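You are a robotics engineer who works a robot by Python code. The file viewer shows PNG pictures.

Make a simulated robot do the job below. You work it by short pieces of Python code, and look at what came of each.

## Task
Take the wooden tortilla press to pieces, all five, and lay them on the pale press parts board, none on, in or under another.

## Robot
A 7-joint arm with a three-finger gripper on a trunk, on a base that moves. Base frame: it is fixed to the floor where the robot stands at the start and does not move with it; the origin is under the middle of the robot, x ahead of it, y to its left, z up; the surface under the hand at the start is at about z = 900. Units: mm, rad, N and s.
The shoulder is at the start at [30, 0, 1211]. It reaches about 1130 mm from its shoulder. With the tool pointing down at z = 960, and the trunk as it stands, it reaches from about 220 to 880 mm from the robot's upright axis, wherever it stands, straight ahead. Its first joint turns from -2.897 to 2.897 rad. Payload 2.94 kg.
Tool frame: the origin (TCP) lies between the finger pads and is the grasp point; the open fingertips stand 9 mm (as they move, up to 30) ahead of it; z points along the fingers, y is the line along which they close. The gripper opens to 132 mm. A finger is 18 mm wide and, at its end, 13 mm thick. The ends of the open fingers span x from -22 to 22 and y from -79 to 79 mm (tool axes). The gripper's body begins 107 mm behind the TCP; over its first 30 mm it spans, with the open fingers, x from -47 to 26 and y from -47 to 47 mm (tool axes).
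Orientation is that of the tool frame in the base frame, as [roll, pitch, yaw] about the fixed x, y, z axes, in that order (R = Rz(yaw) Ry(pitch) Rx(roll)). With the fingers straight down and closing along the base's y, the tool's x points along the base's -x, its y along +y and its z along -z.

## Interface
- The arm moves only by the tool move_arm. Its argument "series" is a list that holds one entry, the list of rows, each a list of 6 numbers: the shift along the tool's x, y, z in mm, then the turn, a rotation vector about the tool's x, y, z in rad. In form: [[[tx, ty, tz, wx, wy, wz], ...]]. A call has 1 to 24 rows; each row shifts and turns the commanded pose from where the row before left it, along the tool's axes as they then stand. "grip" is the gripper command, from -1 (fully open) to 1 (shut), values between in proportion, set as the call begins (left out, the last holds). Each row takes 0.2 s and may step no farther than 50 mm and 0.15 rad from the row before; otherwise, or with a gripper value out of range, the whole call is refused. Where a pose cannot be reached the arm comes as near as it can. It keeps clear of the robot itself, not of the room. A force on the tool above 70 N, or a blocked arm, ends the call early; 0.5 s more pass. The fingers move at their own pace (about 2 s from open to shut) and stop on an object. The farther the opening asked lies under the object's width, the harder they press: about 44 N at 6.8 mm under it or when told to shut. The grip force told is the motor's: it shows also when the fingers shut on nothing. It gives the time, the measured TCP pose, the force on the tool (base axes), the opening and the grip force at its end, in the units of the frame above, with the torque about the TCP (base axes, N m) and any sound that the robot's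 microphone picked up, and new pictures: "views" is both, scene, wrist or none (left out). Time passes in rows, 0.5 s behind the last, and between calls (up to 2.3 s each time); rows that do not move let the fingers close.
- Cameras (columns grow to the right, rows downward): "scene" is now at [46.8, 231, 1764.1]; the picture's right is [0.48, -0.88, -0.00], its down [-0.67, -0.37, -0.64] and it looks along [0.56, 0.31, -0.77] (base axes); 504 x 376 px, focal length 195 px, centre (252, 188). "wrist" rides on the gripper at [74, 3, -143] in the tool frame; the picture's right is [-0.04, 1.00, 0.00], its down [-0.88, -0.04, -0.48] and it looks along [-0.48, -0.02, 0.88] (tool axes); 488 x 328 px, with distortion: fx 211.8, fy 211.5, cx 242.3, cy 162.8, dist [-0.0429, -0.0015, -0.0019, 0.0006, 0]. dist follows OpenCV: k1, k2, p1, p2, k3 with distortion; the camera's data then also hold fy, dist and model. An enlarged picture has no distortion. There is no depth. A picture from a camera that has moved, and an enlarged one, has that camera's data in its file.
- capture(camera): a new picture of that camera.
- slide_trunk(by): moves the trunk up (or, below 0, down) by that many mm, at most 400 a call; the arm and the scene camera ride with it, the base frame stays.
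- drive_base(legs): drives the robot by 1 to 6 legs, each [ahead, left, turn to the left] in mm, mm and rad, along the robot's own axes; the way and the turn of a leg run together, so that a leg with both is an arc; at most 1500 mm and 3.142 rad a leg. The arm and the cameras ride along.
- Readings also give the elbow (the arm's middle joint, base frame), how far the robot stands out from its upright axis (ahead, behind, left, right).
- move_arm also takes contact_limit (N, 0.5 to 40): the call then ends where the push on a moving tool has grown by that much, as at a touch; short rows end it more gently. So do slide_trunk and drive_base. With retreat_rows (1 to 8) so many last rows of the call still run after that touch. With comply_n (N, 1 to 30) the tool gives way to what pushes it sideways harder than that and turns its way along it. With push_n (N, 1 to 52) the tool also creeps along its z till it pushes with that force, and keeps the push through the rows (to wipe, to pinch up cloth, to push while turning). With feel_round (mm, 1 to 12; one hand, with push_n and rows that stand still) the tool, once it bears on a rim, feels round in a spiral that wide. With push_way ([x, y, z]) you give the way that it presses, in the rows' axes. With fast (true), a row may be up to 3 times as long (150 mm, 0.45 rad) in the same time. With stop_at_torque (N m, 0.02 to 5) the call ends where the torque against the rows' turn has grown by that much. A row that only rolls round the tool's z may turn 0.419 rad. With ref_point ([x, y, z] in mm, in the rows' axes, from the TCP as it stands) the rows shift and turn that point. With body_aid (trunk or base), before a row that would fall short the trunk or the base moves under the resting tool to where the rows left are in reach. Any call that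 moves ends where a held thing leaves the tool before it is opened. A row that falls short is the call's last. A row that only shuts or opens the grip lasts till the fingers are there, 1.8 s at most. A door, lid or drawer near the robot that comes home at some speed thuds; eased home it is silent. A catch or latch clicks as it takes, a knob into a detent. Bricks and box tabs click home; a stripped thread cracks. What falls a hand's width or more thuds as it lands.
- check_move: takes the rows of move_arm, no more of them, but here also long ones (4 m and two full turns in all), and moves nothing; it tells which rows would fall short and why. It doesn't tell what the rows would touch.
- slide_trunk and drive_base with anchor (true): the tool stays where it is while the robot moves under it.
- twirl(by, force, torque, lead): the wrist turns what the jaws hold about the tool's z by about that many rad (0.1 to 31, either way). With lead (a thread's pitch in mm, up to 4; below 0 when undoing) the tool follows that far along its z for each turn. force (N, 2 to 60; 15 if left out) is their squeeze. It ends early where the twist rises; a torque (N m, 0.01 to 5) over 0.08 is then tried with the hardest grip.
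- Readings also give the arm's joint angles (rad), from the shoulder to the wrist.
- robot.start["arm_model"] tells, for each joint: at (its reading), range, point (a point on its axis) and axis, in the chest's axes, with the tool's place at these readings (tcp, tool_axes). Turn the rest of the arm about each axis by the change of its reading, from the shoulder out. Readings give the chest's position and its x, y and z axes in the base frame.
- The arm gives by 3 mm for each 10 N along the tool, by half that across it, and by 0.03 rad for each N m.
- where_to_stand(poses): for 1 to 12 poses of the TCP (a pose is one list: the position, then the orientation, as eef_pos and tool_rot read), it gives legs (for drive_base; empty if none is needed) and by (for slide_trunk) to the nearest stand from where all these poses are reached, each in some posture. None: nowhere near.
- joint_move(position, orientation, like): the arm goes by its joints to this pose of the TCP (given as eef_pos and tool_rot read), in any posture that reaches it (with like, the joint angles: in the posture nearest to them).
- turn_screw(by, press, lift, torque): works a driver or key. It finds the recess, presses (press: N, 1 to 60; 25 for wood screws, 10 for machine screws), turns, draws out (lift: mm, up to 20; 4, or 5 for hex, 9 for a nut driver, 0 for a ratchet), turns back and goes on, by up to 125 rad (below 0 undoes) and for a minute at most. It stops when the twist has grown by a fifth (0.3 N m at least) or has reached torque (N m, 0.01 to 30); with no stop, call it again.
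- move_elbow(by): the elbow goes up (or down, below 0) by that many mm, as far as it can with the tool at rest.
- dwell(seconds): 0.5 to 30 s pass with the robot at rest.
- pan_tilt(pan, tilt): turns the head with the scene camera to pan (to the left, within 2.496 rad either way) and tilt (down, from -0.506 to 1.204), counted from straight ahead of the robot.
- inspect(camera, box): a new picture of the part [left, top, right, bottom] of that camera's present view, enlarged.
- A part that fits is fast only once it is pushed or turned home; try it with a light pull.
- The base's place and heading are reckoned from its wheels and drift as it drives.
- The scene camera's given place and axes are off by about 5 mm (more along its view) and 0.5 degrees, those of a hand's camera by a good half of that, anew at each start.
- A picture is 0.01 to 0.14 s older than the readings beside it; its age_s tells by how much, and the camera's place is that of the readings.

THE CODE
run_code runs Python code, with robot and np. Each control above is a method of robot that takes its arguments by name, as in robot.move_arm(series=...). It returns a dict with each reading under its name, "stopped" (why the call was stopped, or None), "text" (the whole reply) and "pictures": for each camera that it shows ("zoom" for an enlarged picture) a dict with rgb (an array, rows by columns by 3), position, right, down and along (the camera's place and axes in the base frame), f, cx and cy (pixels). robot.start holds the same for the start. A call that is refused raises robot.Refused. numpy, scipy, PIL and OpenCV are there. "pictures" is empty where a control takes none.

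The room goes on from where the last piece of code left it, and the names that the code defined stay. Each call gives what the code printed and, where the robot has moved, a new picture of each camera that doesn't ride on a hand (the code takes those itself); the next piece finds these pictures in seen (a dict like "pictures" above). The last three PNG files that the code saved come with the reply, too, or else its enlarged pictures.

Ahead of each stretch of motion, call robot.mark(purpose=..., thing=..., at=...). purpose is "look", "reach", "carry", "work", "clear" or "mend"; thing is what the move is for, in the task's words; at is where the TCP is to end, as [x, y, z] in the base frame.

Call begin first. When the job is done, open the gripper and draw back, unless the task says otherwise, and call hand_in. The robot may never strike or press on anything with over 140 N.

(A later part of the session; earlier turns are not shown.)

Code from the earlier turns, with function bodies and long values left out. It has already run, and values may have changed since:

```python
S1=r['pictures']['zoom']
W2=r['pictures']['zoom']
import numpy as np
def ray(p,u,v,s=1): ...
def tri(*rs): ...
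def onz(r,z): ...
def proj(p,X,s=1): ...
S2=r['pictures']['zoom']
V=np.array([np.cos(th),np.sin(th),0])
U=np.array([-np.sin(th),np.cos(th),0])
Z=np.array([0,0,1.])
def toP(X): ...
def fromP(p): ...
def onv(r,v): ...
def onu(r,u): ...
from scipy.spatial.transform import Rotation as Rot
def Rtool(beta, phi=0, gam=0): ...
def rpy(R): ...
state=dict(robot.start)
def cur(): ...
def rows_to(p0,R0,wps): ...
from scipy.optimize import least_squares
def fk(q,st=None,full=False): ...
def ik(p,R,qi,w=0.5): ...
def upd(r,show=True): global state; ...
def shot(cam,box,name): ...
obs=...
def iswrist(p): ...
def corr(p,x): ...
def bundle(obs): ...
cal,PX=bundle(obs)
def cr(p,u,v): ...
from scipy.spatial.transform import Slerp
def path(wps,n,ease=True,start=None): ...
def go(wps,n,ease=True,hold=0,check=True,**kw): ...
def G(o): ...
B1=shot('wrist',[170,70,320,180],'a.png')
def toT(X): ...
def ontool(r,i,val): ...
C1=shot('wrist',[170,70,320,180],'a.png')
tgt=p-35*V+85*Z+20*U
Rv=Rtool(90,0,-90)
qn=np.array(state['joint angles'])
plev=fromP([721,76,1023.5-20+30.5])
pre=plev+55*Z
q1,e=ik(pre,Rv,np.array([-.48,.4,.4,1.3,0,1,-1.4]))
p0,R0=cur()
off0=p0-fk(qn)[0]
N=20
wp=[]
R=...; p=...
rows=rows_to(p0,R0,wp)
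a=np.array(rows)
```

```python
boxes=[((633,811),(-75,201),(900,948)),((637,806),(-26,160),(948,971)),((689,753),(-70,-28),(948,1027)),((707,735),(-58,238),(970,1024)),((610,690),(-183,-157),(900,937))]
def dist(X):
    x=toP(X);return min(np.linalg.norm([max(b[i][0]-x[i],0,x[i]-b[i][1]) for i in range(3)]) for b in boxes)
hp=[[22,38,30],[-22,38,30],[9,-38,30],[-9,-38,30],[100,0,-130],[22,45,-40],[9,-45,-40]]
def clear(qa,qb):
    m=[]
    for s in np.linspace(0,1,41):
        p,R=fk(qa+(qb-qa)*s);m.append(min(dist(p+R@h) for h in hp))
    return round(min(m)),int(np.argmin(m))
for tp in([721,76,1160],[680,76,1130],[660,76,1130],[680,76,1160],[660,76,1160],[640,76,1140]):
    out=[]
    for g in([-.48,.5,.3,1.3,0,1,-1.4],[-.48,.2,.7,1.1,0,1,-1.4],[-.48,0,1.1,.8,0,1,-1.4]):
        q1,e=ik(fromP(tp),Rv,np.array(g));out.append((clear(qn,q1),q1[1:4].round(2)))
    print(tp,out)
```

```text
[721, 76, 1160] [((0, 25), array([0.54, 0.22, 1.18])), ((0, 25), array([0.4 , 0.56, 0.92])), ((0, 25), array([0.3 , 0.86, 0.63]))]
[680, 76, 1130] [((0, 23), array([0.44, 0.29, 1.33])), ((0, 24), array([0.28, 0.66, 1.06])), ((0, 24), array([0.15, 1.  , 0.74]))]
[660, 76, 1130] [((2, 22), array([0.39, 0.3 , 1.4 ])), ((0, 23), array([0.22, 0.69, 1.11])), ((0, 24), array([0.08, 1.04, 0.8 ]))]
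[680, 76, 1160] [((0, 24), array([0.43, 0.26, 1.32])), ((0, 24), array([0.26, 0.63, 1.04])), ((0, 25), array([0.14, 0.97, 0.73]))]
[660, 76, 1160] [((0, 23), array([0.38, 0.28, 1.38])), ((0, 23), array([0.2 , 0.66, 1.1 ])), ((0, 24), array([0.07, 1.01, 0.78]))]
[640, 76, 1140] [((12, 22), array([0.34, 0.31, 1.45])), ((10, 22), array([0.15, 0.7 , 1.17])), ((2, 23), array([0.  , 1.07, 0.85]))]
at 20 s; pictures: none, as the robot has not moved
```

```python
for mid,b in(([600,-70,1120],40),([610,-60,1130],45),([600,-40,1120],40),([590,-80,1110],35)):
    Rm=Rtool(b,0,-20)
    qm,e=ik(fromP(mid),Rm,qn)
    out=[]
    for g in([-.48,.5,.3,1.3,0,1,-1.4],[-.48,.2,.7,1.1,0,1,-1.4],[-.48,0,1.1,.8,0,1,-1.4]):
        q1,e=ik(fromP([721,76,1100]),Rv,np.array(g));out.append(clear(qm,q1))
    rows=rows_to(*cur(),path([(fromP(mid),Rm)],7))
    print(mid,b,qm,out,robot.check_move(series=[rows])['text'])
```

```text
[600, -70, 1120] 40 [-0.2  -0.3   0.87  1.92 -0.53 -0.24  0.06] [(37, 26), (31, 25), (26, 22)] every row is in reach
[610, -60, 1130] 45 [-0.23 -0.15  0.63  1.99 -0.7  -0.13  0.26] [(41, 27), (37, 27), (36, 27)] every row is in reach
[600, -40, 1120] 40 [-0.28 -0.36  0.94  1.89 -0.3  -0.2  -0.11] [(45, 30), (40, 28), (33, 20)] every row is in reach
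[590, -80, 1110] 35 [-0.16 -0.33  0.94  1.95 -0.42 -0.4  -0.07] [(26, 25), (19, 24), (12, 21)] every row is in reach
at 20 s; pictures: scene
```

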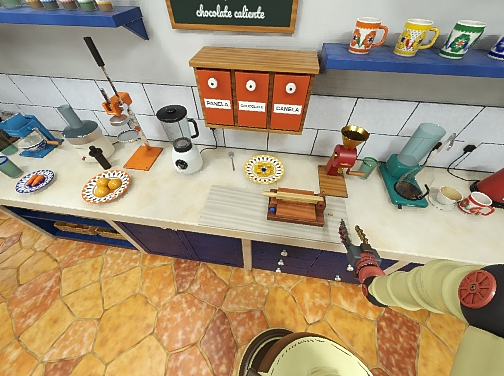

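```python
robot.mark(purpose='reach',thing="the press's lever",at=[float(x) for x in plev])
Rm=Rtool(38,0,-20)
r=go([(fromP([600,-35,1125]),Rm)],7)
qm=np.array(state['joint angles'])
res=[]
for g in([-.48,.5,.3,1.3,0,1,-1.4],[-.48,.2,.7,1.1,0,1,-1.4],[-.48,0,1.1,.8,0,1,-1.4]):
    q1,e=ik(fromP([721,76,1100]),Rv,np.array(g));res.append((clear(qm,q1),q1));print(res[-1])
assert min(c[0][0] for c in res)>25
r=upd(robot.joint_move(position=[float(x) for x in fromP([721,76,1100])],orientation=rpy(Rv),like=[float(x) for x in res[0][1]]))
D0=shot('wrist',[0,0,488,328],'a.png')
D1=shot('scene',[255,160,367,250],'b.png')
```

```text
t 21.9 stopped None P [ 600.45  -32.86 1122.1 ] F(P) [0.62 0.52 1.4 ] T [0.01, 0.03, 0.0] open 50.7 gf 0.1 q [-0.283, -0.34, 0.883, 1.953, -0.239, -0.269, -0.166]
{"joints allow a turn about the tool's z of": [3.142, -5.236]}
((44, 30), array([-0.48,  0.58,  0.26,  1.21,  0.  ,  1.09, -1.45]))
((39, 28), array([-0.48,  0.43,  0.62,  0.94,  0.  ,  1.16, -1.45]))
((34, 28), array([-0.48,  0.32,  0.92,  0.64,  0.  ,  1.25, -1.45]))
t 25.1 stopped None P [ 722.22   76.63 1100.4 ] F(P) [ 0.33  0.31 -0.6 ] T [0.02, -0.03, -0.02] open 50.7 gf 0.1 q [-0.48, 0.503, 0.354, 1.183, -0.005, 1.098, -1.445]
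at 25 s; pictures: scene, a.png, b.png
```

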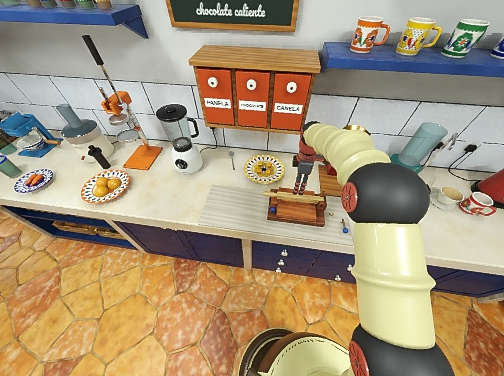

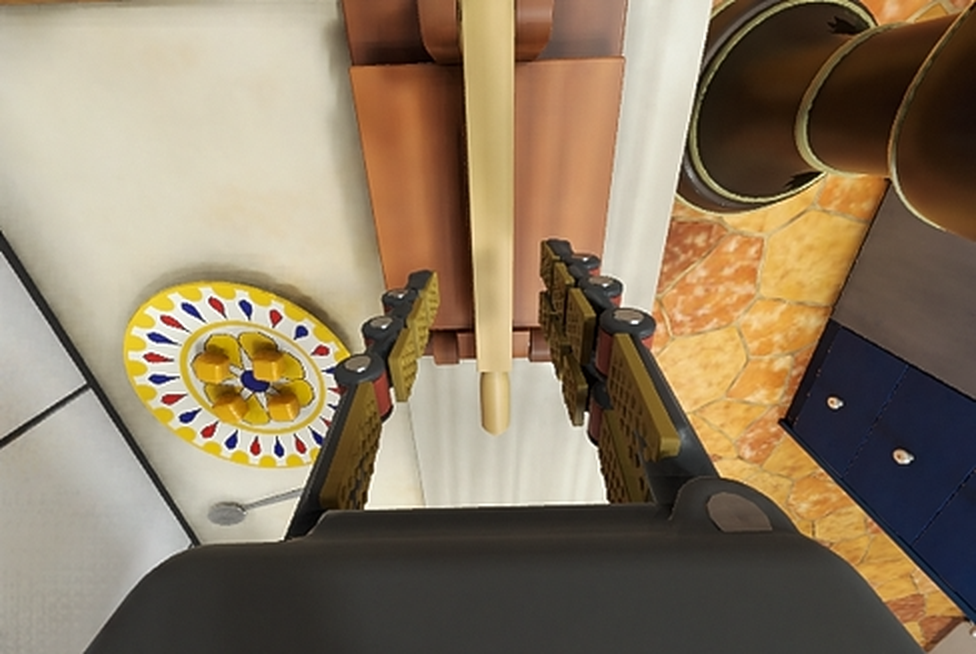

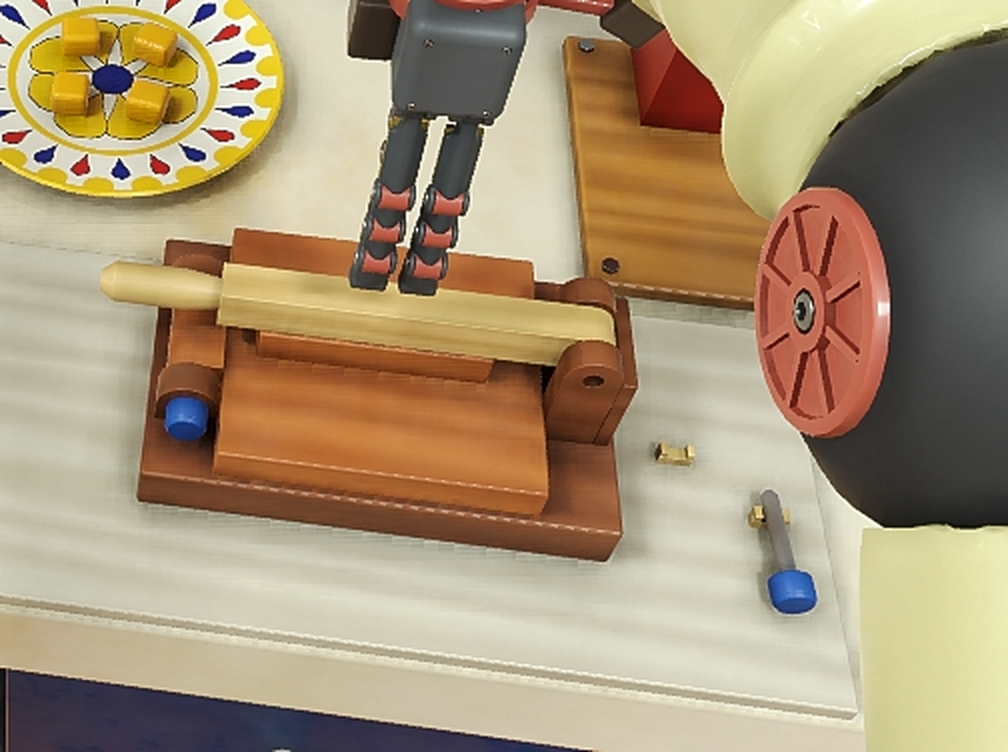

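```python
D2=shot('wrist',[180,0,320,110],'a.png')
D3=shot('wrist',[195,140,300,215],'b.png')
for uv in((463,5),(515,5),(478,371),(513,371)):print('lever',toP(onz(cr(D0,*uv),1023.3)))
for uv in((351,66),(624,58)):print('plate',toP(onz(cr(D0,*uv),970.5)))
for uv in((434,272),(543,243)):print('finger',ontool(cr(D0,*uv),2,30))
```

```text
lever [ 727.99  -45.68 1023.3 ]
lever [ 703.84  -44.85 1023.3 ]
lever [ 730.34  161.8  1023.3 ]
lever [ 704.93  162.68 1023.3 ]
plate [800.51 -30.58 970.5 ]
plate [634.06 -28.84 970.5 ]
finger [  9.03 -24.91  30.  ]
finger [21.82 28.62 30.  ]
at 25 s; pictures: a.png, b.png
```

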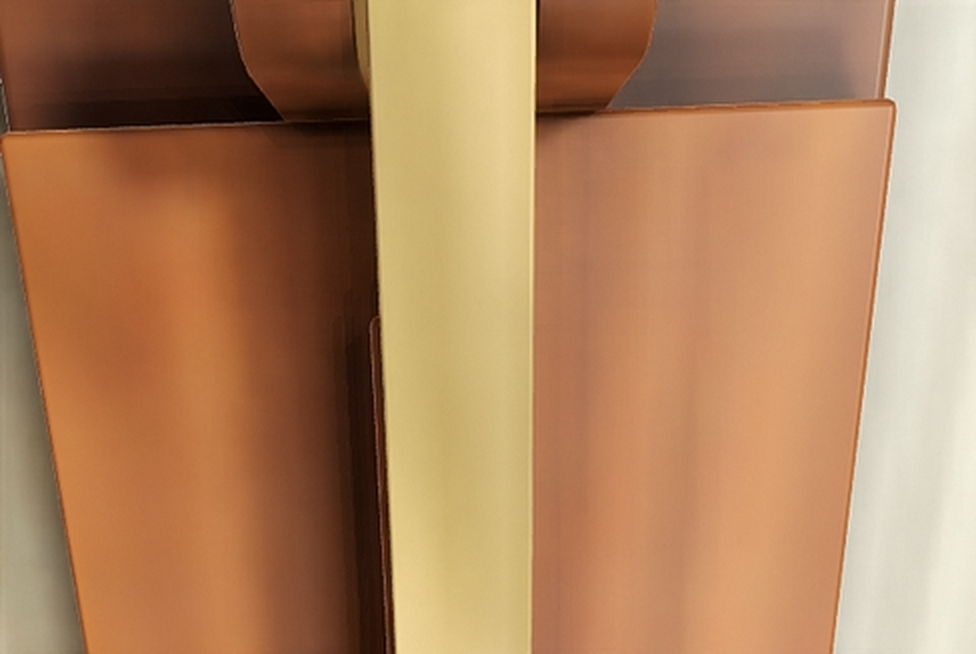

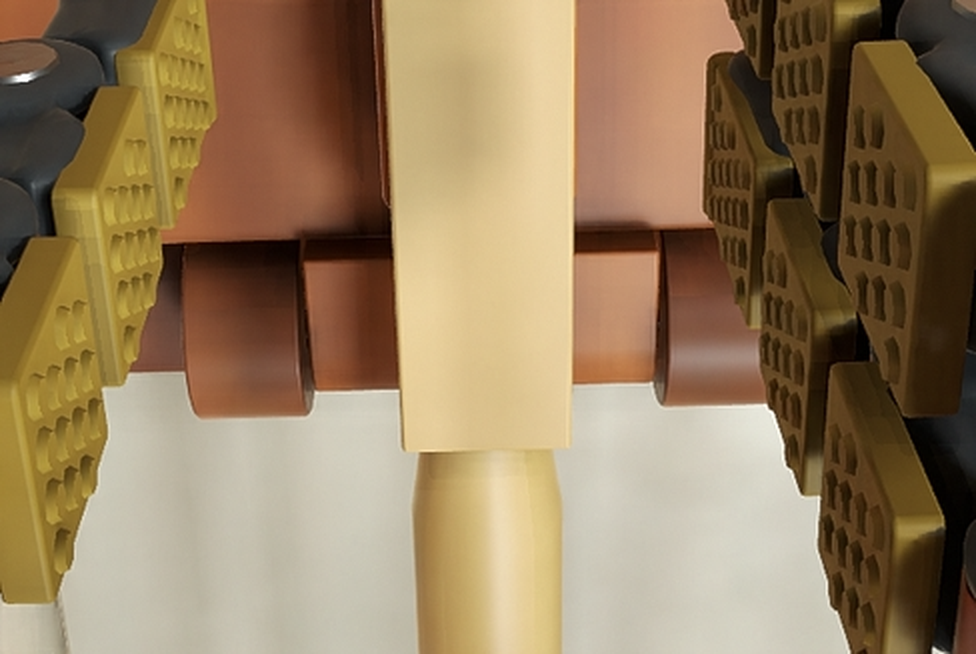

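```python
plev=fromP([718.7,76,1031.5])
robot.mark(purpose='reach',thing="the press's lever",at=[float(x) for x in plev])
r=go([(plev+25*Z,Rv),(plev,Rv)],6,grip=G(44))
r=upd(robot.move_arm(series=[[[0]*6]],grip=G(16)))
D4=shot('wrist',[150,20,340,180],'a.png')
D5=shot('scene',[255,170,345,238],'b.png')
```

```text
t 26.8 stopped None P [ 717.17   75.94 1030.4 ] F(P) [0.29 0.21 0.  ] T [-0.04, 0.0, 0.02] open 44.5 gf 0.1 q [-0.476, 0.536, 0.414, 1.215, 0.005, 0.969, -1.454]
{"joints allow a turn about the tool's z of": [4.363, -1.571]}
t 28.1 stopped None P [ 716.57   76.06 1031.4 ] F(P) [-0.56 -0.65 -0.4 ] T [0.04, -0.01, 0.01] open 25.2 gf 36.2 q [-0.476, 0.536, 0.414, 1.215, 0.003, 0.97, -1.452]
{'mean force': [0.02, 0.06, 0.15], "joints allow a turn about the tool's z of": [4.363, -1.571]}
at 28 s; pictures: scene, a.png, b.png
```

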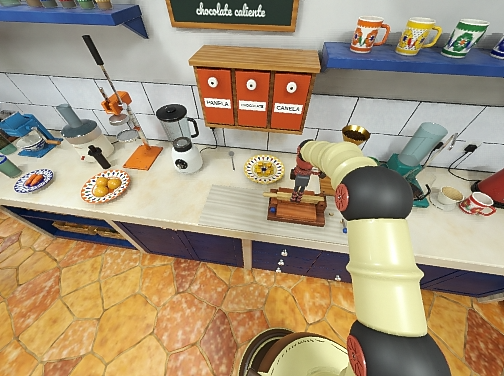

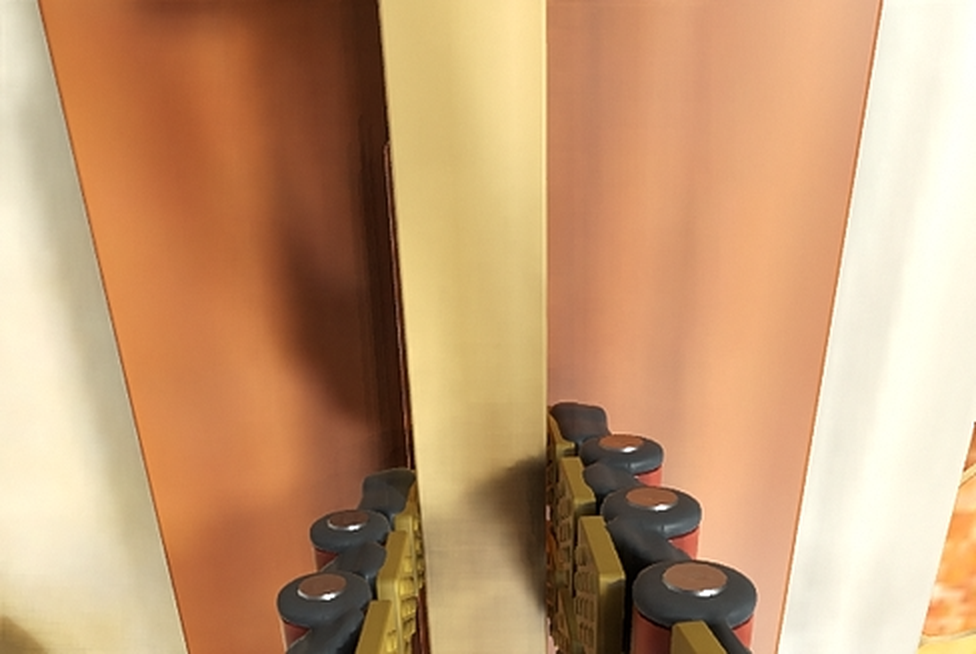

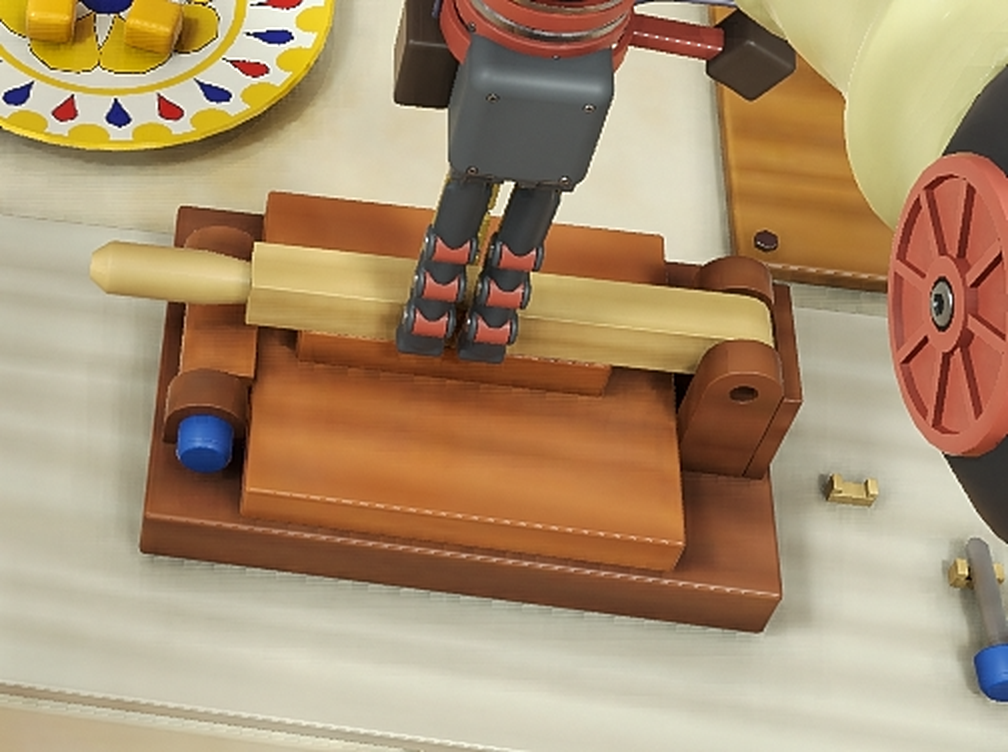

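```python
for uv in((226,95),(82,489)):print('board',toP(onz(cr(S2,*uv),912)))
p,R=cur()
lay=fromP([594,352,toP(p)[2]-83.7])
wps=[(p+20*Z+6*U,R),(p+40*Z+45*U,R),(fromP([650,260,1062]),R),(fromP([598,346,1005]),R),(lay+9*Z,R)]
for x,_ in path(wps,18):print(toP(x).round(),end=' ')
robot.mark(purpose='carry',thing="the press's lever",at=[float(x) for x in lay])
r=go(wps,18)
D5=shot('scene',[190,170,310,250],'b.png')
D6=shot('wrist',[0,0,488,328],'a.png')
```

```text
board [820.7  535.89 912.  ]
board [561.03 535.04 912.  ]
[ 717.   78. 1042.] [ 717.   83. 1053.] [ 717.   97. 1064.] [ 717.  118. 1071.] [ 715.  139. 1071.] [ 707.  162. 1071.] [ 695.  187. 1069.] [ 680.  212. 1067.] [ 664.  237. 1065.] [ 650.  261. 1062.] [ 636.  285. 1055.] [ 621.  310. 1043.] [ 609.  330. 1029.] [ 600.  342. 1014.] [597. 348. 999.] [595. 350. 983.] [594. 352. 968.] [594. 352. 957.] t 32.3 stopped None P [596.28 353.29 957.5 ] F(P) [-0.38  0.14 -1.2 ] T [0.0, 0.02, 0.06] open 25.2 gf 35.9 q [-0.922, 0.578, 0.438, 1.304, 0.009, 0.812, -1.011]
{"joints allow a turn about the tool's z of": [4.014, -1.92]}
at 32 s; pictures: scene, b.png, a.png
```

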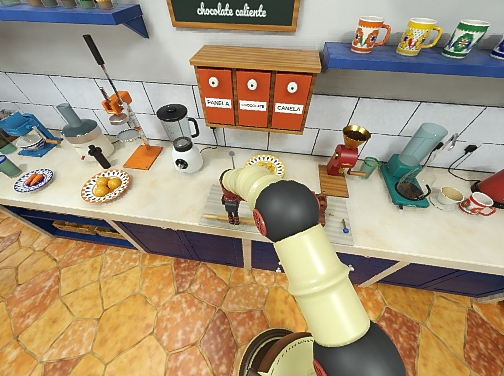

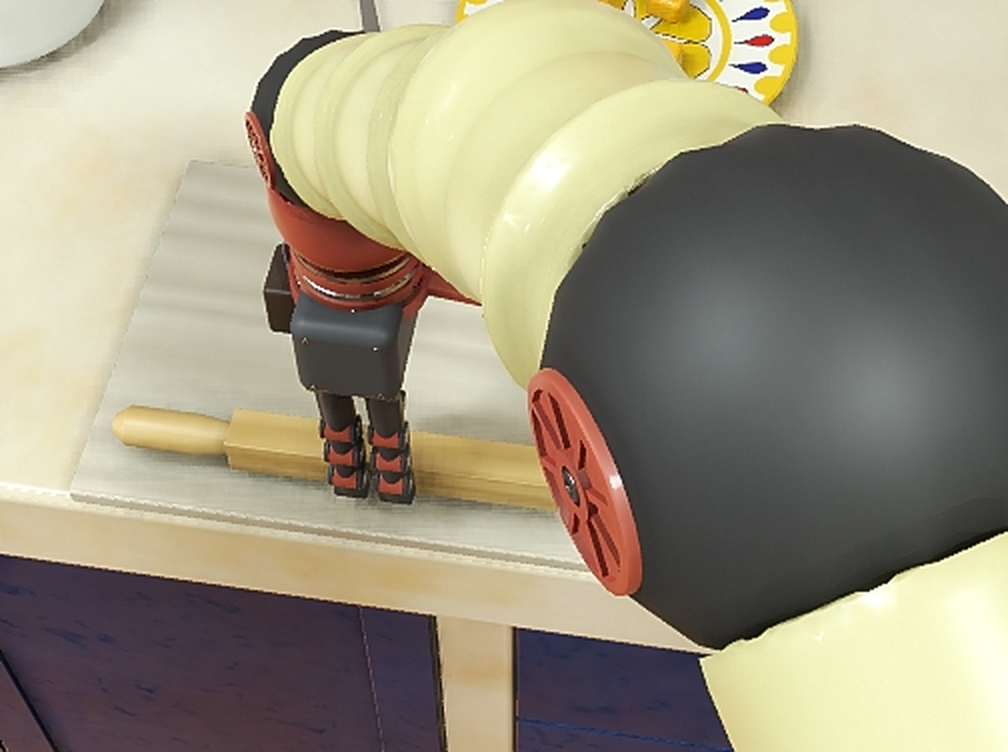

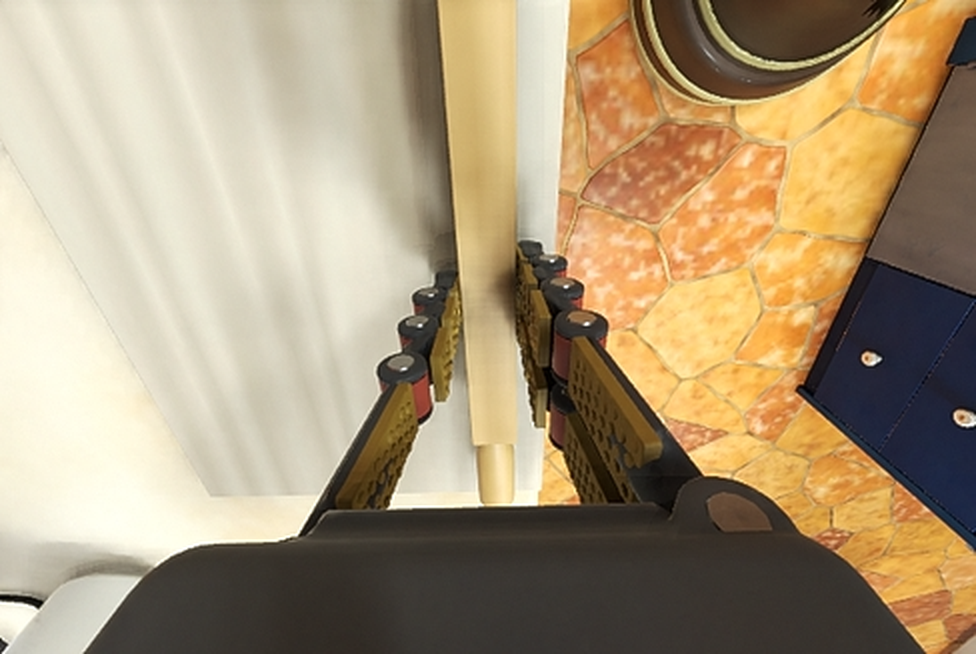

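```python
p,R=cur()
r=go([(p-14*Z,R)],4,ease=False,contact_limit=3)
print(r['text'][:300])
```

```text
t 33.8 stopped stopped in row 4: the force on the tool changed by as much as was asked; the commanded pose now lies on the row's line, as far along as the tool got P [597.37 353.95 947.2 ] F(P) [-1.13  0.42  1.1 ] T [0.12, 0.06, 0.03] open 25.2 gf 36.6 q [-0.922, 0.593, 0.443, 1.297, 0.007, 0.798, -1.011]
{"joints allow a turn about the tool's z of": [4.014, -1.92], 'stopped in row 4': "the force on the tool changed by as much as was asked; the commanded pose now lies on the row's line, as far along as the tool got"}
t: 33.8
eef_pos: [437.0, 539.6, 947.2]
tool_rot: [3.141, 0.006, -1.215]
wrist_force: [-1.2, 0.0, 1.1]
torque: [0.12, 0.06, 0.03]
opening: 25.2
grip_force: 36.6
joint angles: [-0.922, 0.593, 0.443, 1.297, 0.007, 0.798, -1.011]
elbow: [237.0, 271.2, 1476.2]
joints allow a turn about the tool's z of: [
at 34 s; pictures: scene
```

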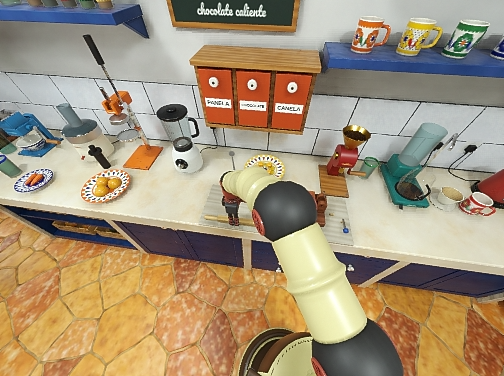

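```python
Rp=Rtool(90,-29,-15);tz=Rp[:,2];cc=U*np.cos(np.radians(29))-Z*np.sin(np.radians(29))
print(toP(Rp[:,0]),toP(Rp[:,1]),toP(tz))
OL=fromP([667,177,962.8])
pgL=OL-22*V-2.7*cc+1.5*tz-30.5*tz;print(toP(pgL))
p,R=cur()
robot.mark(purpose='clear',thing="the press's lever",at=[float(x) for x in p+45*Z])
r=upd(robot.move_arm(series=[[[0]*6]],grip=G(42)))
p,R=cur()
r=go([(p+36*Z,R)],3)
robot.mark(purpose='reach',thing="the plate's hinge pin",at=[float(x) for x in pgL])
p,R=cur()
Rmid=Slerp([0,1],Rot.from_matrix([R,Rp]))(0.55).as_matrix()
wps=[(fromP([620,285,1030]),Rmid),(pgL-26*tz,Rp)]
r=go(wps,14,grip=G(33))
E0=shot('wrist',[0,0,488,328],'c.png')
E1=shot('wrist',[190,90,300,170],'a.png')
E2=shot('scene',[248,180,298,230],'b.png')
```

```text
[-0.97 -0.23  0.13] [-0.26  0.84 -0.47] [ 0.   -0.48 -0.87]
[645.   188.7  989.47]
t 34.8 stopped None P [597.43 353.82 947.  ] F(P) [-0.13 -0.06  0.  ] T [0.02, -0.01, 0.0] open 41.5 gf 0.1 q [-0.922, 0.595, 0.443, 1.295, 0.007, 0.799, -1.011]
{'mean force': [-0.13, -0.03, 0.11], "joints allow a turn about the tool's z of": [4.014, -1.92]}
t 35.7 stopped None P [599.34 353.22 983.  ] F(P) [-0.07 -0.19 -0.1 ] T [-0.04, 0.02, 0.01] open 41.5 gf 0.0 q [-0.92, 0.557, 0.421, 1.3, 0.007, 0.855, -1.012]
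{"joints allow a turn about the tool's z of": [4.014, -1.92]}
t 38.9 stopped None P [ 641.71  200.03 1011.6 ] F(P) [ 0.64  0.29 -1.3 ] T [0.01, 0.01, 0.0] open 32.4 gf 0.1 q [-0.864, 0.613, 0.415, 1.211, -0.475, 1.197, 0.494]
{"joints allow a turn about the tool's z of": [2.443, -3.491]}
at 39 s; pictures: scene, c.png, a.png, b.png
```

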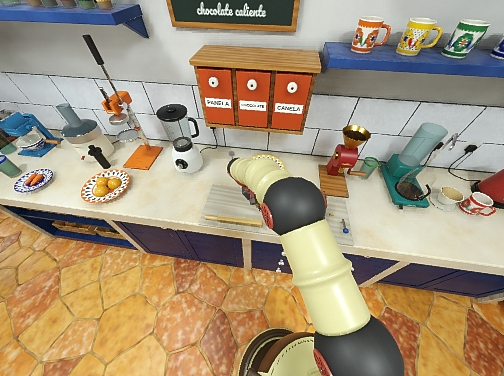

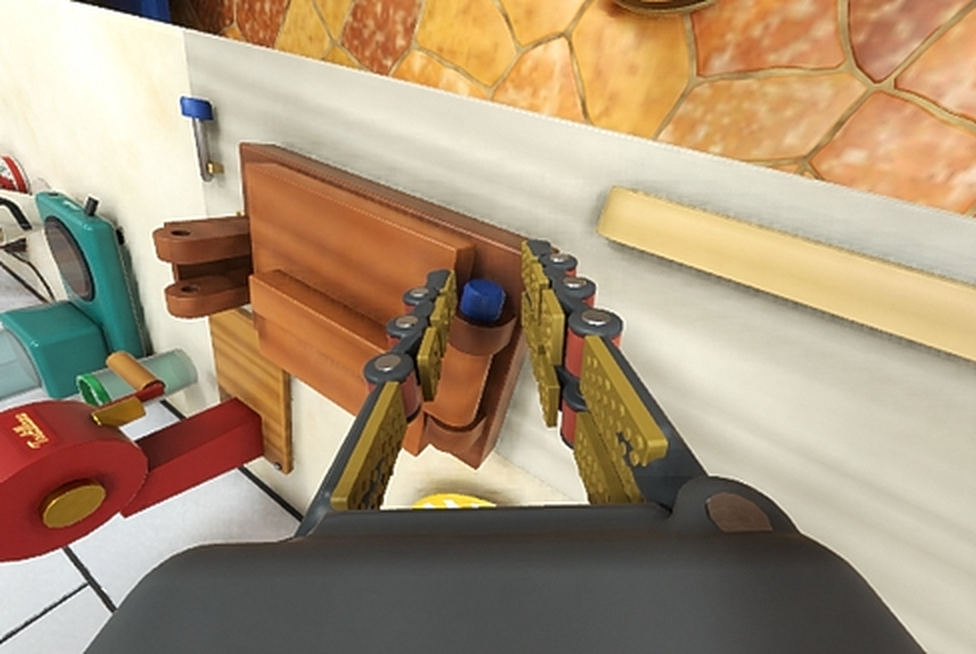

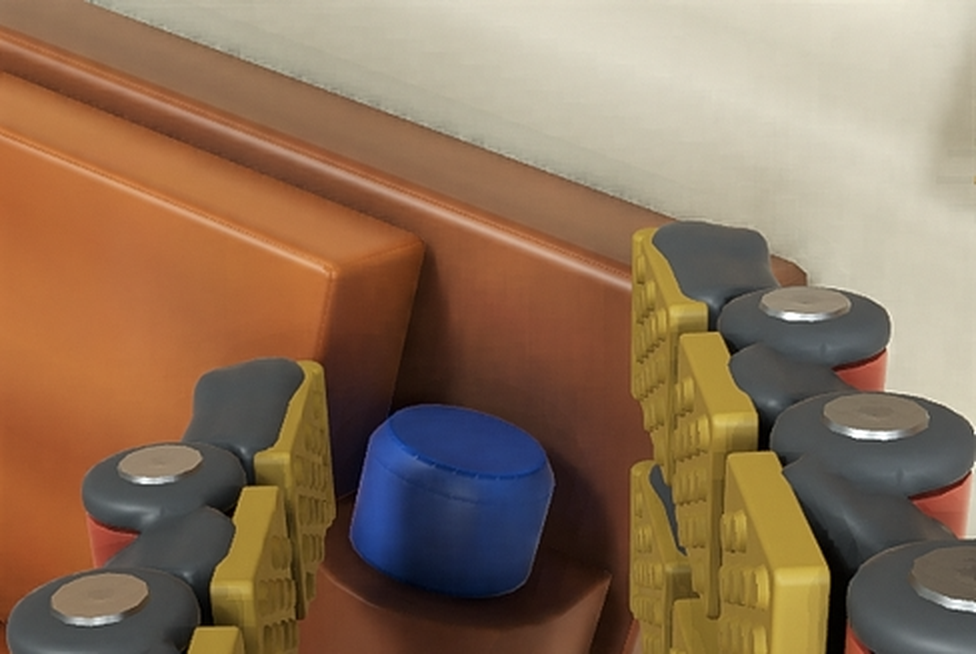

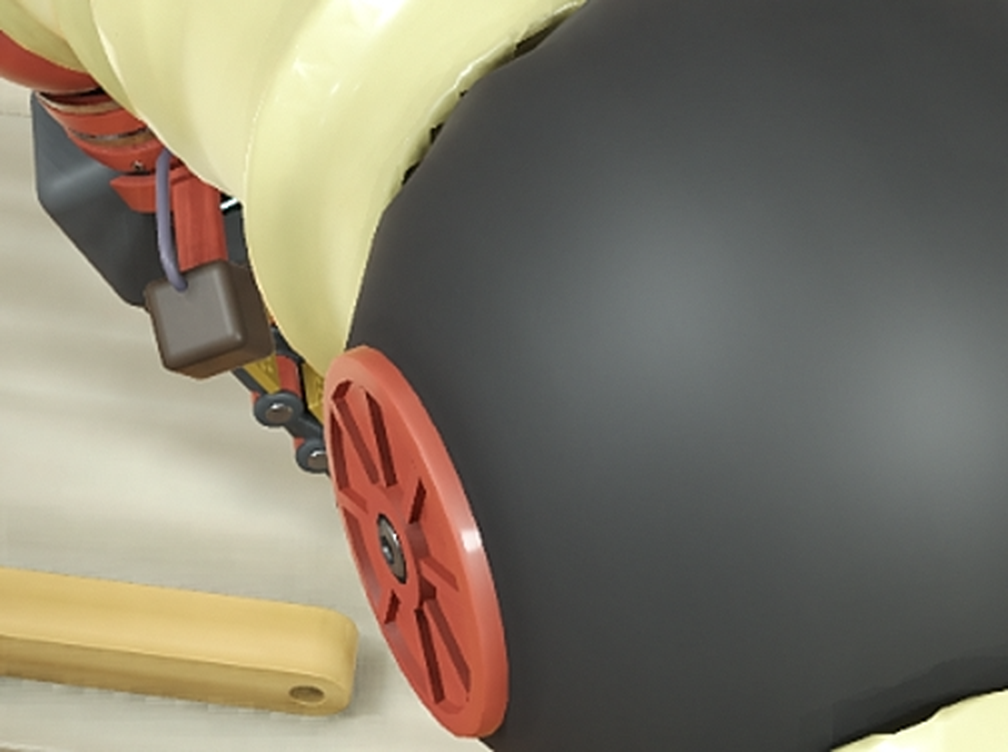

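```python
p,R=cur()
camT={'position':R.T@(E1['position']-p),'right':R.T@E1['right'],'down':R.T@E1['down'],'along':R.T@E1['along']}
def inT(pic): return {**pic,**camT}
obs['pinL'].append((E1,468,443));obs['plateFLtop'].append((E1,332,269));obs['plateFLbot'].append((E1,425,243))
obs['plateFRtop']+= [(D2,891,102),(E0,250,166),(B1,606,88)]
obs['pinR'].append((B1,462,402));obs['stopTop'].append((B1,311,391))
obs['plateBRtop']=[(S1,672,191),(W2,778,544),(D2,3,138)]
obs['leverTopF'].append((D3,570,447))
obs['rest2FRbot'].append((C1,436,228));obs['rest2FLbot'].append((C1,542,223))
fing=[(E1,322,364,9,-1,32.4),(E1,334,522,-9,-1,32.4),(E1,635,232,22,1,32.4),(E1,633,392,4,1,32.4),(E1,632,466,-4,1,32.4),(E1,631,600,-22,1,32.4),
      (B1,334,391,9,-1,42.4),(B1,346,495,-9,-1,42.4),(B1,629,292,22,1,42.4),(B1,627,400,4,1,42.4),(B1,625,462,-4,1,42.4),(B1,623,555,-22,1,42.4)]
def bundle2(obs):
    names=list(obs);X0=np.array([tri(*[ray(p,u,v,2) for p,u,v in obs[n]])[0] for n in names])
    def f(x):
        res=[x[:3]/2.5,x[3:6]/4,x[6:9]/5,x[9:12]/7]
        X=x[12:].reshape(-1,3)
        for n,Xi in zip(names,X):
            for p,u,v in obs[n]:
                o,d=ray(corr(p,x),u,v,2);res.append(np.cross(Xi-o,d)/1.0)
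        for pic,u,v,xx,sg,op in fing:
            o,d=ray(corr(inT(pic),x),u,v,2);res.append(np.cross(np.array([xx,sg*op/2,29.7])-o,d)/0.6)
        return np.concatenate(res)
    s=least_squares(f,np.r_[cal,X0.ravel()],loss='soft_l1')
    X=s.x[12:].reshape(-1,3);print('cal',s.x[:12])
    for n,Xi in zip(names,X):print(n,toP(Xi),tri(*[ray(corr(p,s.x),u,v,2) for p,u,v in obs[n]])[1])
    return s.x[:12],dict(zip(names,X))
cal,PX=bundle2(obs)
for pic,u,v,xx,sg,op in fing[:6]:print(xx,ontool(cr(pic,u,v),2,29.7))
zL=PX['pinL'][2]
for k,uv in(('pinL',(468,443)),('plateFLtop',(332,269)),('plateFLbot',(425,243))):
    o,d=cr(E1,*uv);X=o+d*((PX[k]-o)@d);print(k,toP(X),toT(X))
```

```text
cal [-2.4   0.28  0.32  1.43  1.06 -3.7   4.13  1.1   3.79  2.44  1.    4.51]
pinR [ 672.54  -46.69 1009.71] [0.9, 0.3, 0.6, 0.3, 0.1]
pinL [653.38 174.66 963.37] [0.1, 0.1, 0.3, 0.3]
stopTop [ 688.66  -71.49 1009.17] [0.2, 0.6, 0.6, 0.6]
stopBot [688.77 -71.73 948.53] [0.2, 0.2, 0.2]
baseFLtop [633.1  198.1  945.81] [0.6, 0.7, 0.5]
plateFLtop [636.54 155.47 970.72] [0.8, 0.1, 0.3, 0.6]
plateFLbot [636.62 155.25 948.87] [0.1, 0.3, 0.4, 0.2]
plateFRtop [636.45 -28.46 970.14] [0.9, 0.7, 0.6, 0.7, 1.1, 0.8]
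leverTopF [ 708.68  162.1  1023.54] [0.0, 0.0, 0.0, 0.1]
leverBotF [708.9  162.34 996.49] [0.3, 0.7, 0.6]
ridgeFLtop [706.87 137.52 994.98] [0.6, 0.6, 0.5]
ridgeFLbot [706.49 136.52 972.78] [0.2, 0.1, 0.2]
ridgeFRtop [706.55   3.37 995.39] [0.1, 0.1]
tip [ 718.7   233.46 1009.93] [1.8, 2.3, 1.2]
rest2FRbot [ 668.63 -182.24  912.38] [0.6, 1.1, 0.9, 0.8]
rest2FLbot [ 668.35 -161.71  912.31] [1.0, 1.1, 0.1, 0.3]
rest1FRbot [ 706.28 -132.79  912.02] [0.7, 0.2, 0.9]
rest1FLbot [ 705.9  -112.34  912.21] [0.2, 0.1, 0.2]
plateBRtop [802.43 -29.39 973.32] [0.3, 0.2, 0.2]
9 [  9.   -16.73  29.7 ]
-9 [ -9.79 -16.94  29.7 ]
22 [21.98 16.64 29.7 ]
4 [ 4.37 16.49 29.7 ]
-4 [-4.35 16.41 29.7 ]
-22 [-21.18  16.34  29.7 ]
pinL [653.62 174.55 963.53] [-11.53  -1.97  54.45]
plateFLtop [636.24 154.97 970.88] [ 10.63 -17.45  57.45]
plateFLbot [636.52 155.37 948.78] [ 7.58 -6.79 76.58]
at 39 s; pictures: none, as the robot has not moved
```

```python
OL=fromP([669.6,174.55,963.5])
p,R=cur();print(Rot.from_matrix(Rp.T@R).as_rotvec()*1000)
pgL=OL-21.5*V-2.8*cc+(1.7-30)*tz;print(toP(pgL),R.T@(pgL-p))
robot.mark(purpose='reach',thing="the plate's hinge pin",at=[float(x) for x in pgL])
r=go([(pgL-12*tz,R),(pgL,R)],6,contact_limit=2.5)
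E3=shot('wrist',[190,90,300,170],'a.png')
p,R=cur();print('err',R.T@(p-pgL))
```

```text
[ 2.29 -4.4  -0.14]
[648.1  185.82 989.61] [-5.6  -3.3  26.15]
t 40.6 stopped None P [647.89 186.21 990.8 ] F(P) [-0.15  0.16 -0.3 ] T [-0.01, -0.02, -0.01] open 32.4 gf 0.0 q [-0.843, 0.639, 0.428, 1.203, -0.487, 1.164, 0.49]
{"joints allow a turn about the tool's z of": [2.443, -3.491]}
err [ 0.25 -0.18 -1.23]
at 41 s; pictures: scene, a.png
```

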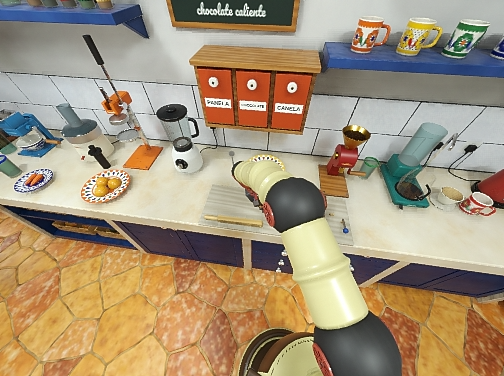

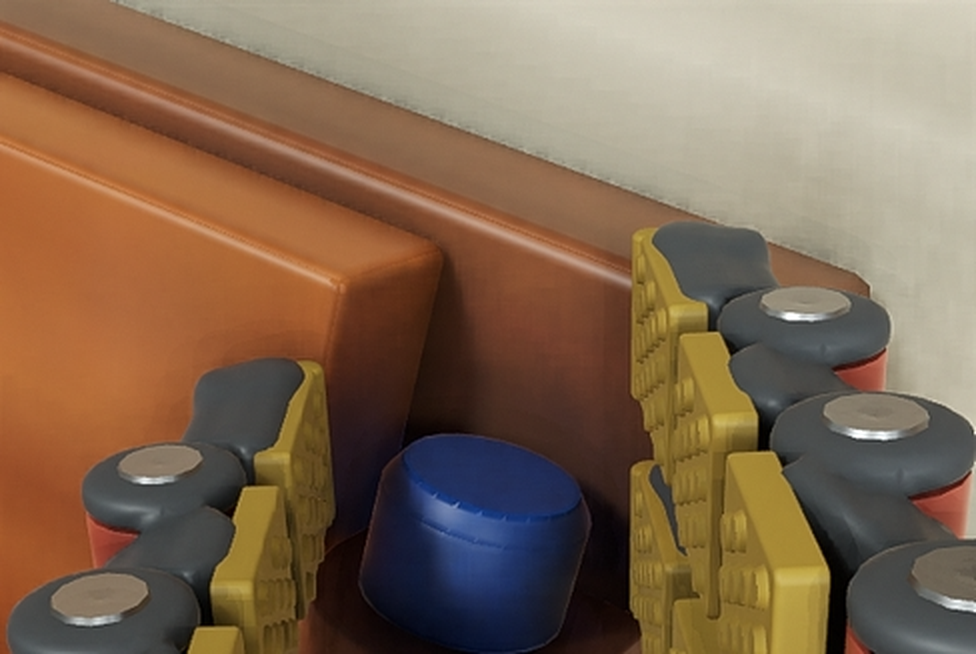

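```python
for k,uv in(('pinL',(493,477)),('plateFLtop',(342,284)),('plateFLbot',(441,252))):
    o,d=cr(E3,*uv);X=o+d*((PX[k]-o)@d);print(k,toP(X),toT(X))
p,R=cur();hc=toT(PX['pinL']);ax=R.T@V
print('A',hc+3*ax+12*(R.T@cc),'axis',ax)
```

```text
pinL [654.06 174.29 963.84] [-6.51  1.03 29.38]
plateFLtop [637.05 155.11 971.12] [ 15.15 -14.22  32.26]
plateFLbot [637.22 154.95 949.22] [12.39 -4.1  51.48]
A [-11.97  12.56  29.62] axis [-0.97 -0.26  0.  ]
at 41 s; pictures: none, as the robot has not moved
```

```python
r=upd(robot.move_arm(series=[[[0,0,1.2,0,0,0]]],contact_limit=2.5))
r=upd(robot.move_arm(series=[[[0]*6]],grip=G(18.5)))
E4=shot('wrist',[190,100,300,180],'a.png')
```

```text
t 41.3 stopped None P [647.63 186.95 989.4 ] F(P) [0.57 0.96 1.5 ] T [-0.04, 0.01, 0.01] open 32.4 gf 0.0 q [-0.841, 0.637, 0.429, 1.204, -0.489, 1.161, 0.49]
{"joints allow a turn about the tool's z of": [2.443, -3.491]}
t 42.8 stopped None P [647.48 186.26 988.  ] F(P) [0.08 1.36 0.3 ] T [0.01, 0.0, 0.03] open 24.1 gf 24.5 q [-0.841, 0.639, 0.429, 1.204, -0.489, 1.162, 0.489]
{'mean force': [-0.23, 0.53, 0.31], "joints allow a turn about the tool's z of": [2.443, -3.491]}
at 43 s; pictures: scene, a.png
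```

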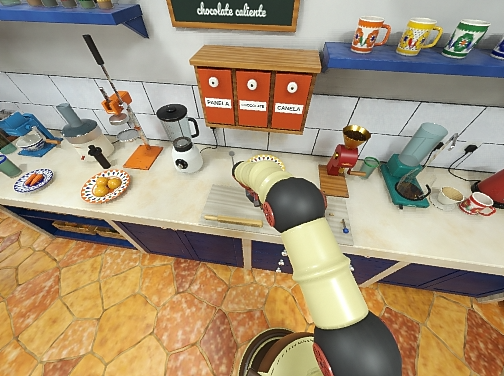

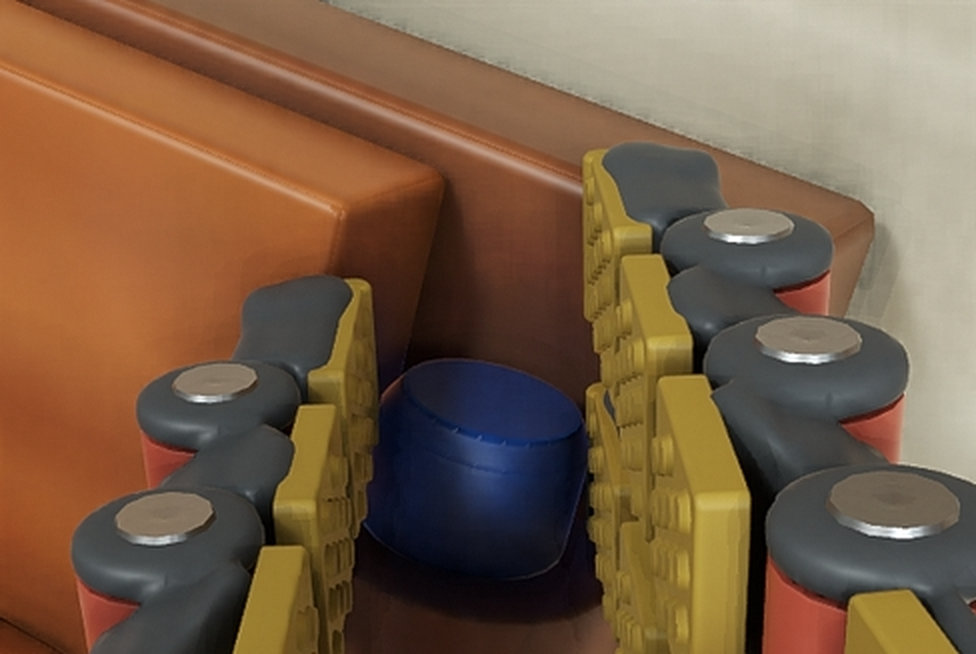

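```python
p,R=cur();pL0=p.copy()
robot.mark(purpose='work',thing="the plate's hinge pin",at=[float(x) for x in p-52*V])
r=go([(p-52*V,R)],8,ease=False,contact_limit=8)
E5=shot('wrist',[180,100,310,200],'a.png')
E6=shot('wrist',[0,0,488,328],'b.png')
```

```text
t 45.4 stopped None P [594.45 186.2  988.8 ] F(P) [-0.39 -0.18 -0.3 ] T [0.01, 0.01, 0.04] open 24.1 gf 25.2 q [-0.878, 0.524, 0.489, 1.339, -0.492, 1.107, 0.557]
{"joints allow a turn about the tool's z of": [2.443, -3.491]}
at 45 s; pictures: scene, a.png, b.png
```

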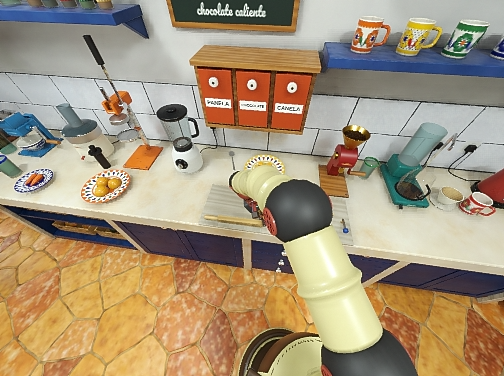

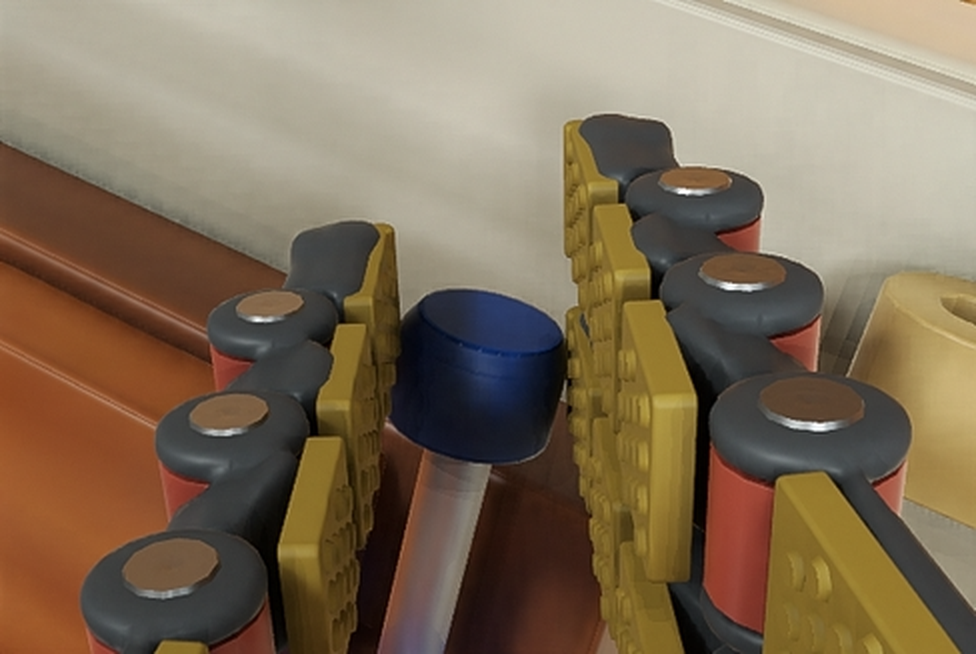

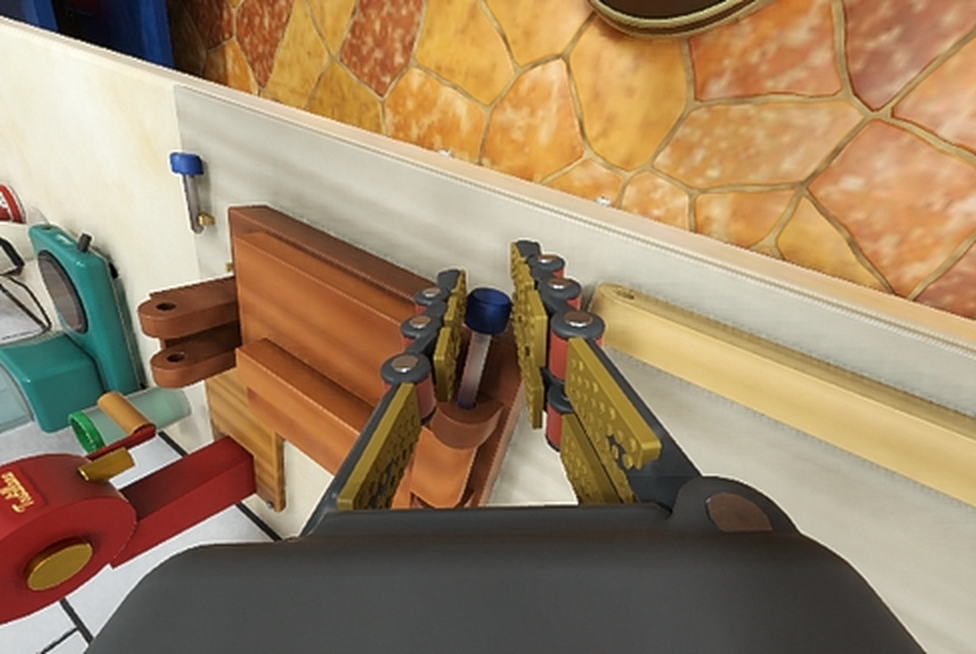

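```python
Ru=Rtool(90)
pg2=fromP([603.7,174.5,985.6])
robot.mark(purpose='reach',thing="the plate's hinge pin",at=[float(x) for x in pg2])
r=upd(robot.move_arm(series=[[[0]*6]],grip=G(40)))
r=go([(pg2,Ru)],7)
E7=shot('wrist',[180,100,310,200],'a.png')
```

```text
t 46.1 stopped None P [594.51 186.07 988.7 ] F(P) [-0.12  0.26 -0.3 ] T [0.0, -0.01, -0.01] open 40.4 gf 0.1 q [-0.88, 0.527, 0.489, 1.337, -0.49, 1.11, 0.557]
{'mean force': [-0.22, -0.01, -0.12], "joints allow a turn about the tool's z of": [2.443, -3.491]}
t 48.0 stopped None P [604.97 174.3  985.8 ] F(P) [0.33 0.31 0.2 ] T [0.01, -0.01, 0.0] open 40.4 gf 0.1 q [-0.665, 0.367, 0.538, 1.468, -0.003, 0.763, 0.309]
{"joints allow a turn about the tool's z of": [2.618, -3.316]}
at 48 s; pictures: scene, a.png
```

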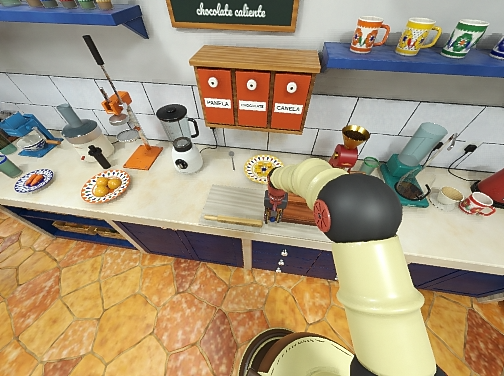

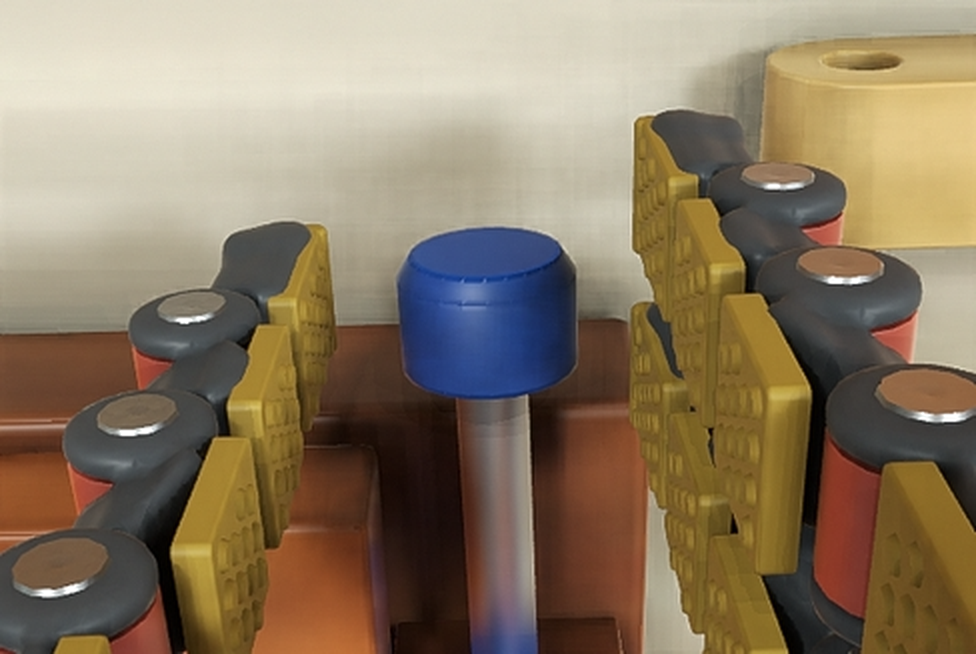

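```python
o,d=cr(E7,485,254)
X,e=tri((o,d),cr(E5,491,321));print(toP(X),toT(X),e)
for z in (961,962,963):X=onz((o,d),z);print(toP(X),toT(X))
print('width check',np.linalg.norm(onz(cr(E7,398,290),962)-onz(cr(E7,578,287),962)))
```

```text
[597.78 173.92 964.39] [ 7.26 -0.3  21.39] [0.3, 0.3]
[599.51 173.95 961.  ] [ 5.54 -0.25 24.78]
[599.11 173.96 962.  ] [ 5.94 -0.25 23.78]
[598.7  173.97 963.  ] [ 6.34 -0.25 22.78]
width check 23.61255299837782
at 48 s; pictures: none, as the robot has not moved
```

```python
r=upd(robot.move_arm(series=[[[3,-0.2,0,0,0,0]]+[[0]*6]*3],grip=G(16)))
p,R=cur();pgL2=p.copy();RgL2=R.copy()
E8=shot('wrist',[180,100,310,200],'a.png')
if 22<r['opening']<26 and r['grip_force']>25:
    robot.mark(purpose='work',thing="the plate's hinge pin",at=[float(x) for x in p-52*V])
    r=go([(p-52*V,R)],8,ease=False,contact_limit=8)
    E9=shot('wrist',[170,100,320,240],'b.png')
    E10=shot('scene',[248,180,298,240],'c.png')
```

```text
t 48.8 stopped None P [602.17 172.78 986.5 ] F(P) [-1.34  0.71 -0.2 ] T [-0.01, 0.0, 0.02] open 23.6 gf 19.9 q [-0.667, 0.363, 0.539, 1.473, -0.003, 0.761, 0.319]
{'mean force': [-0.01, 0.29, 0.3], "joints allow a turn about the tool's z of": [2.618, -3.316]}
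at 49 s; pictures: scene, a.png
```

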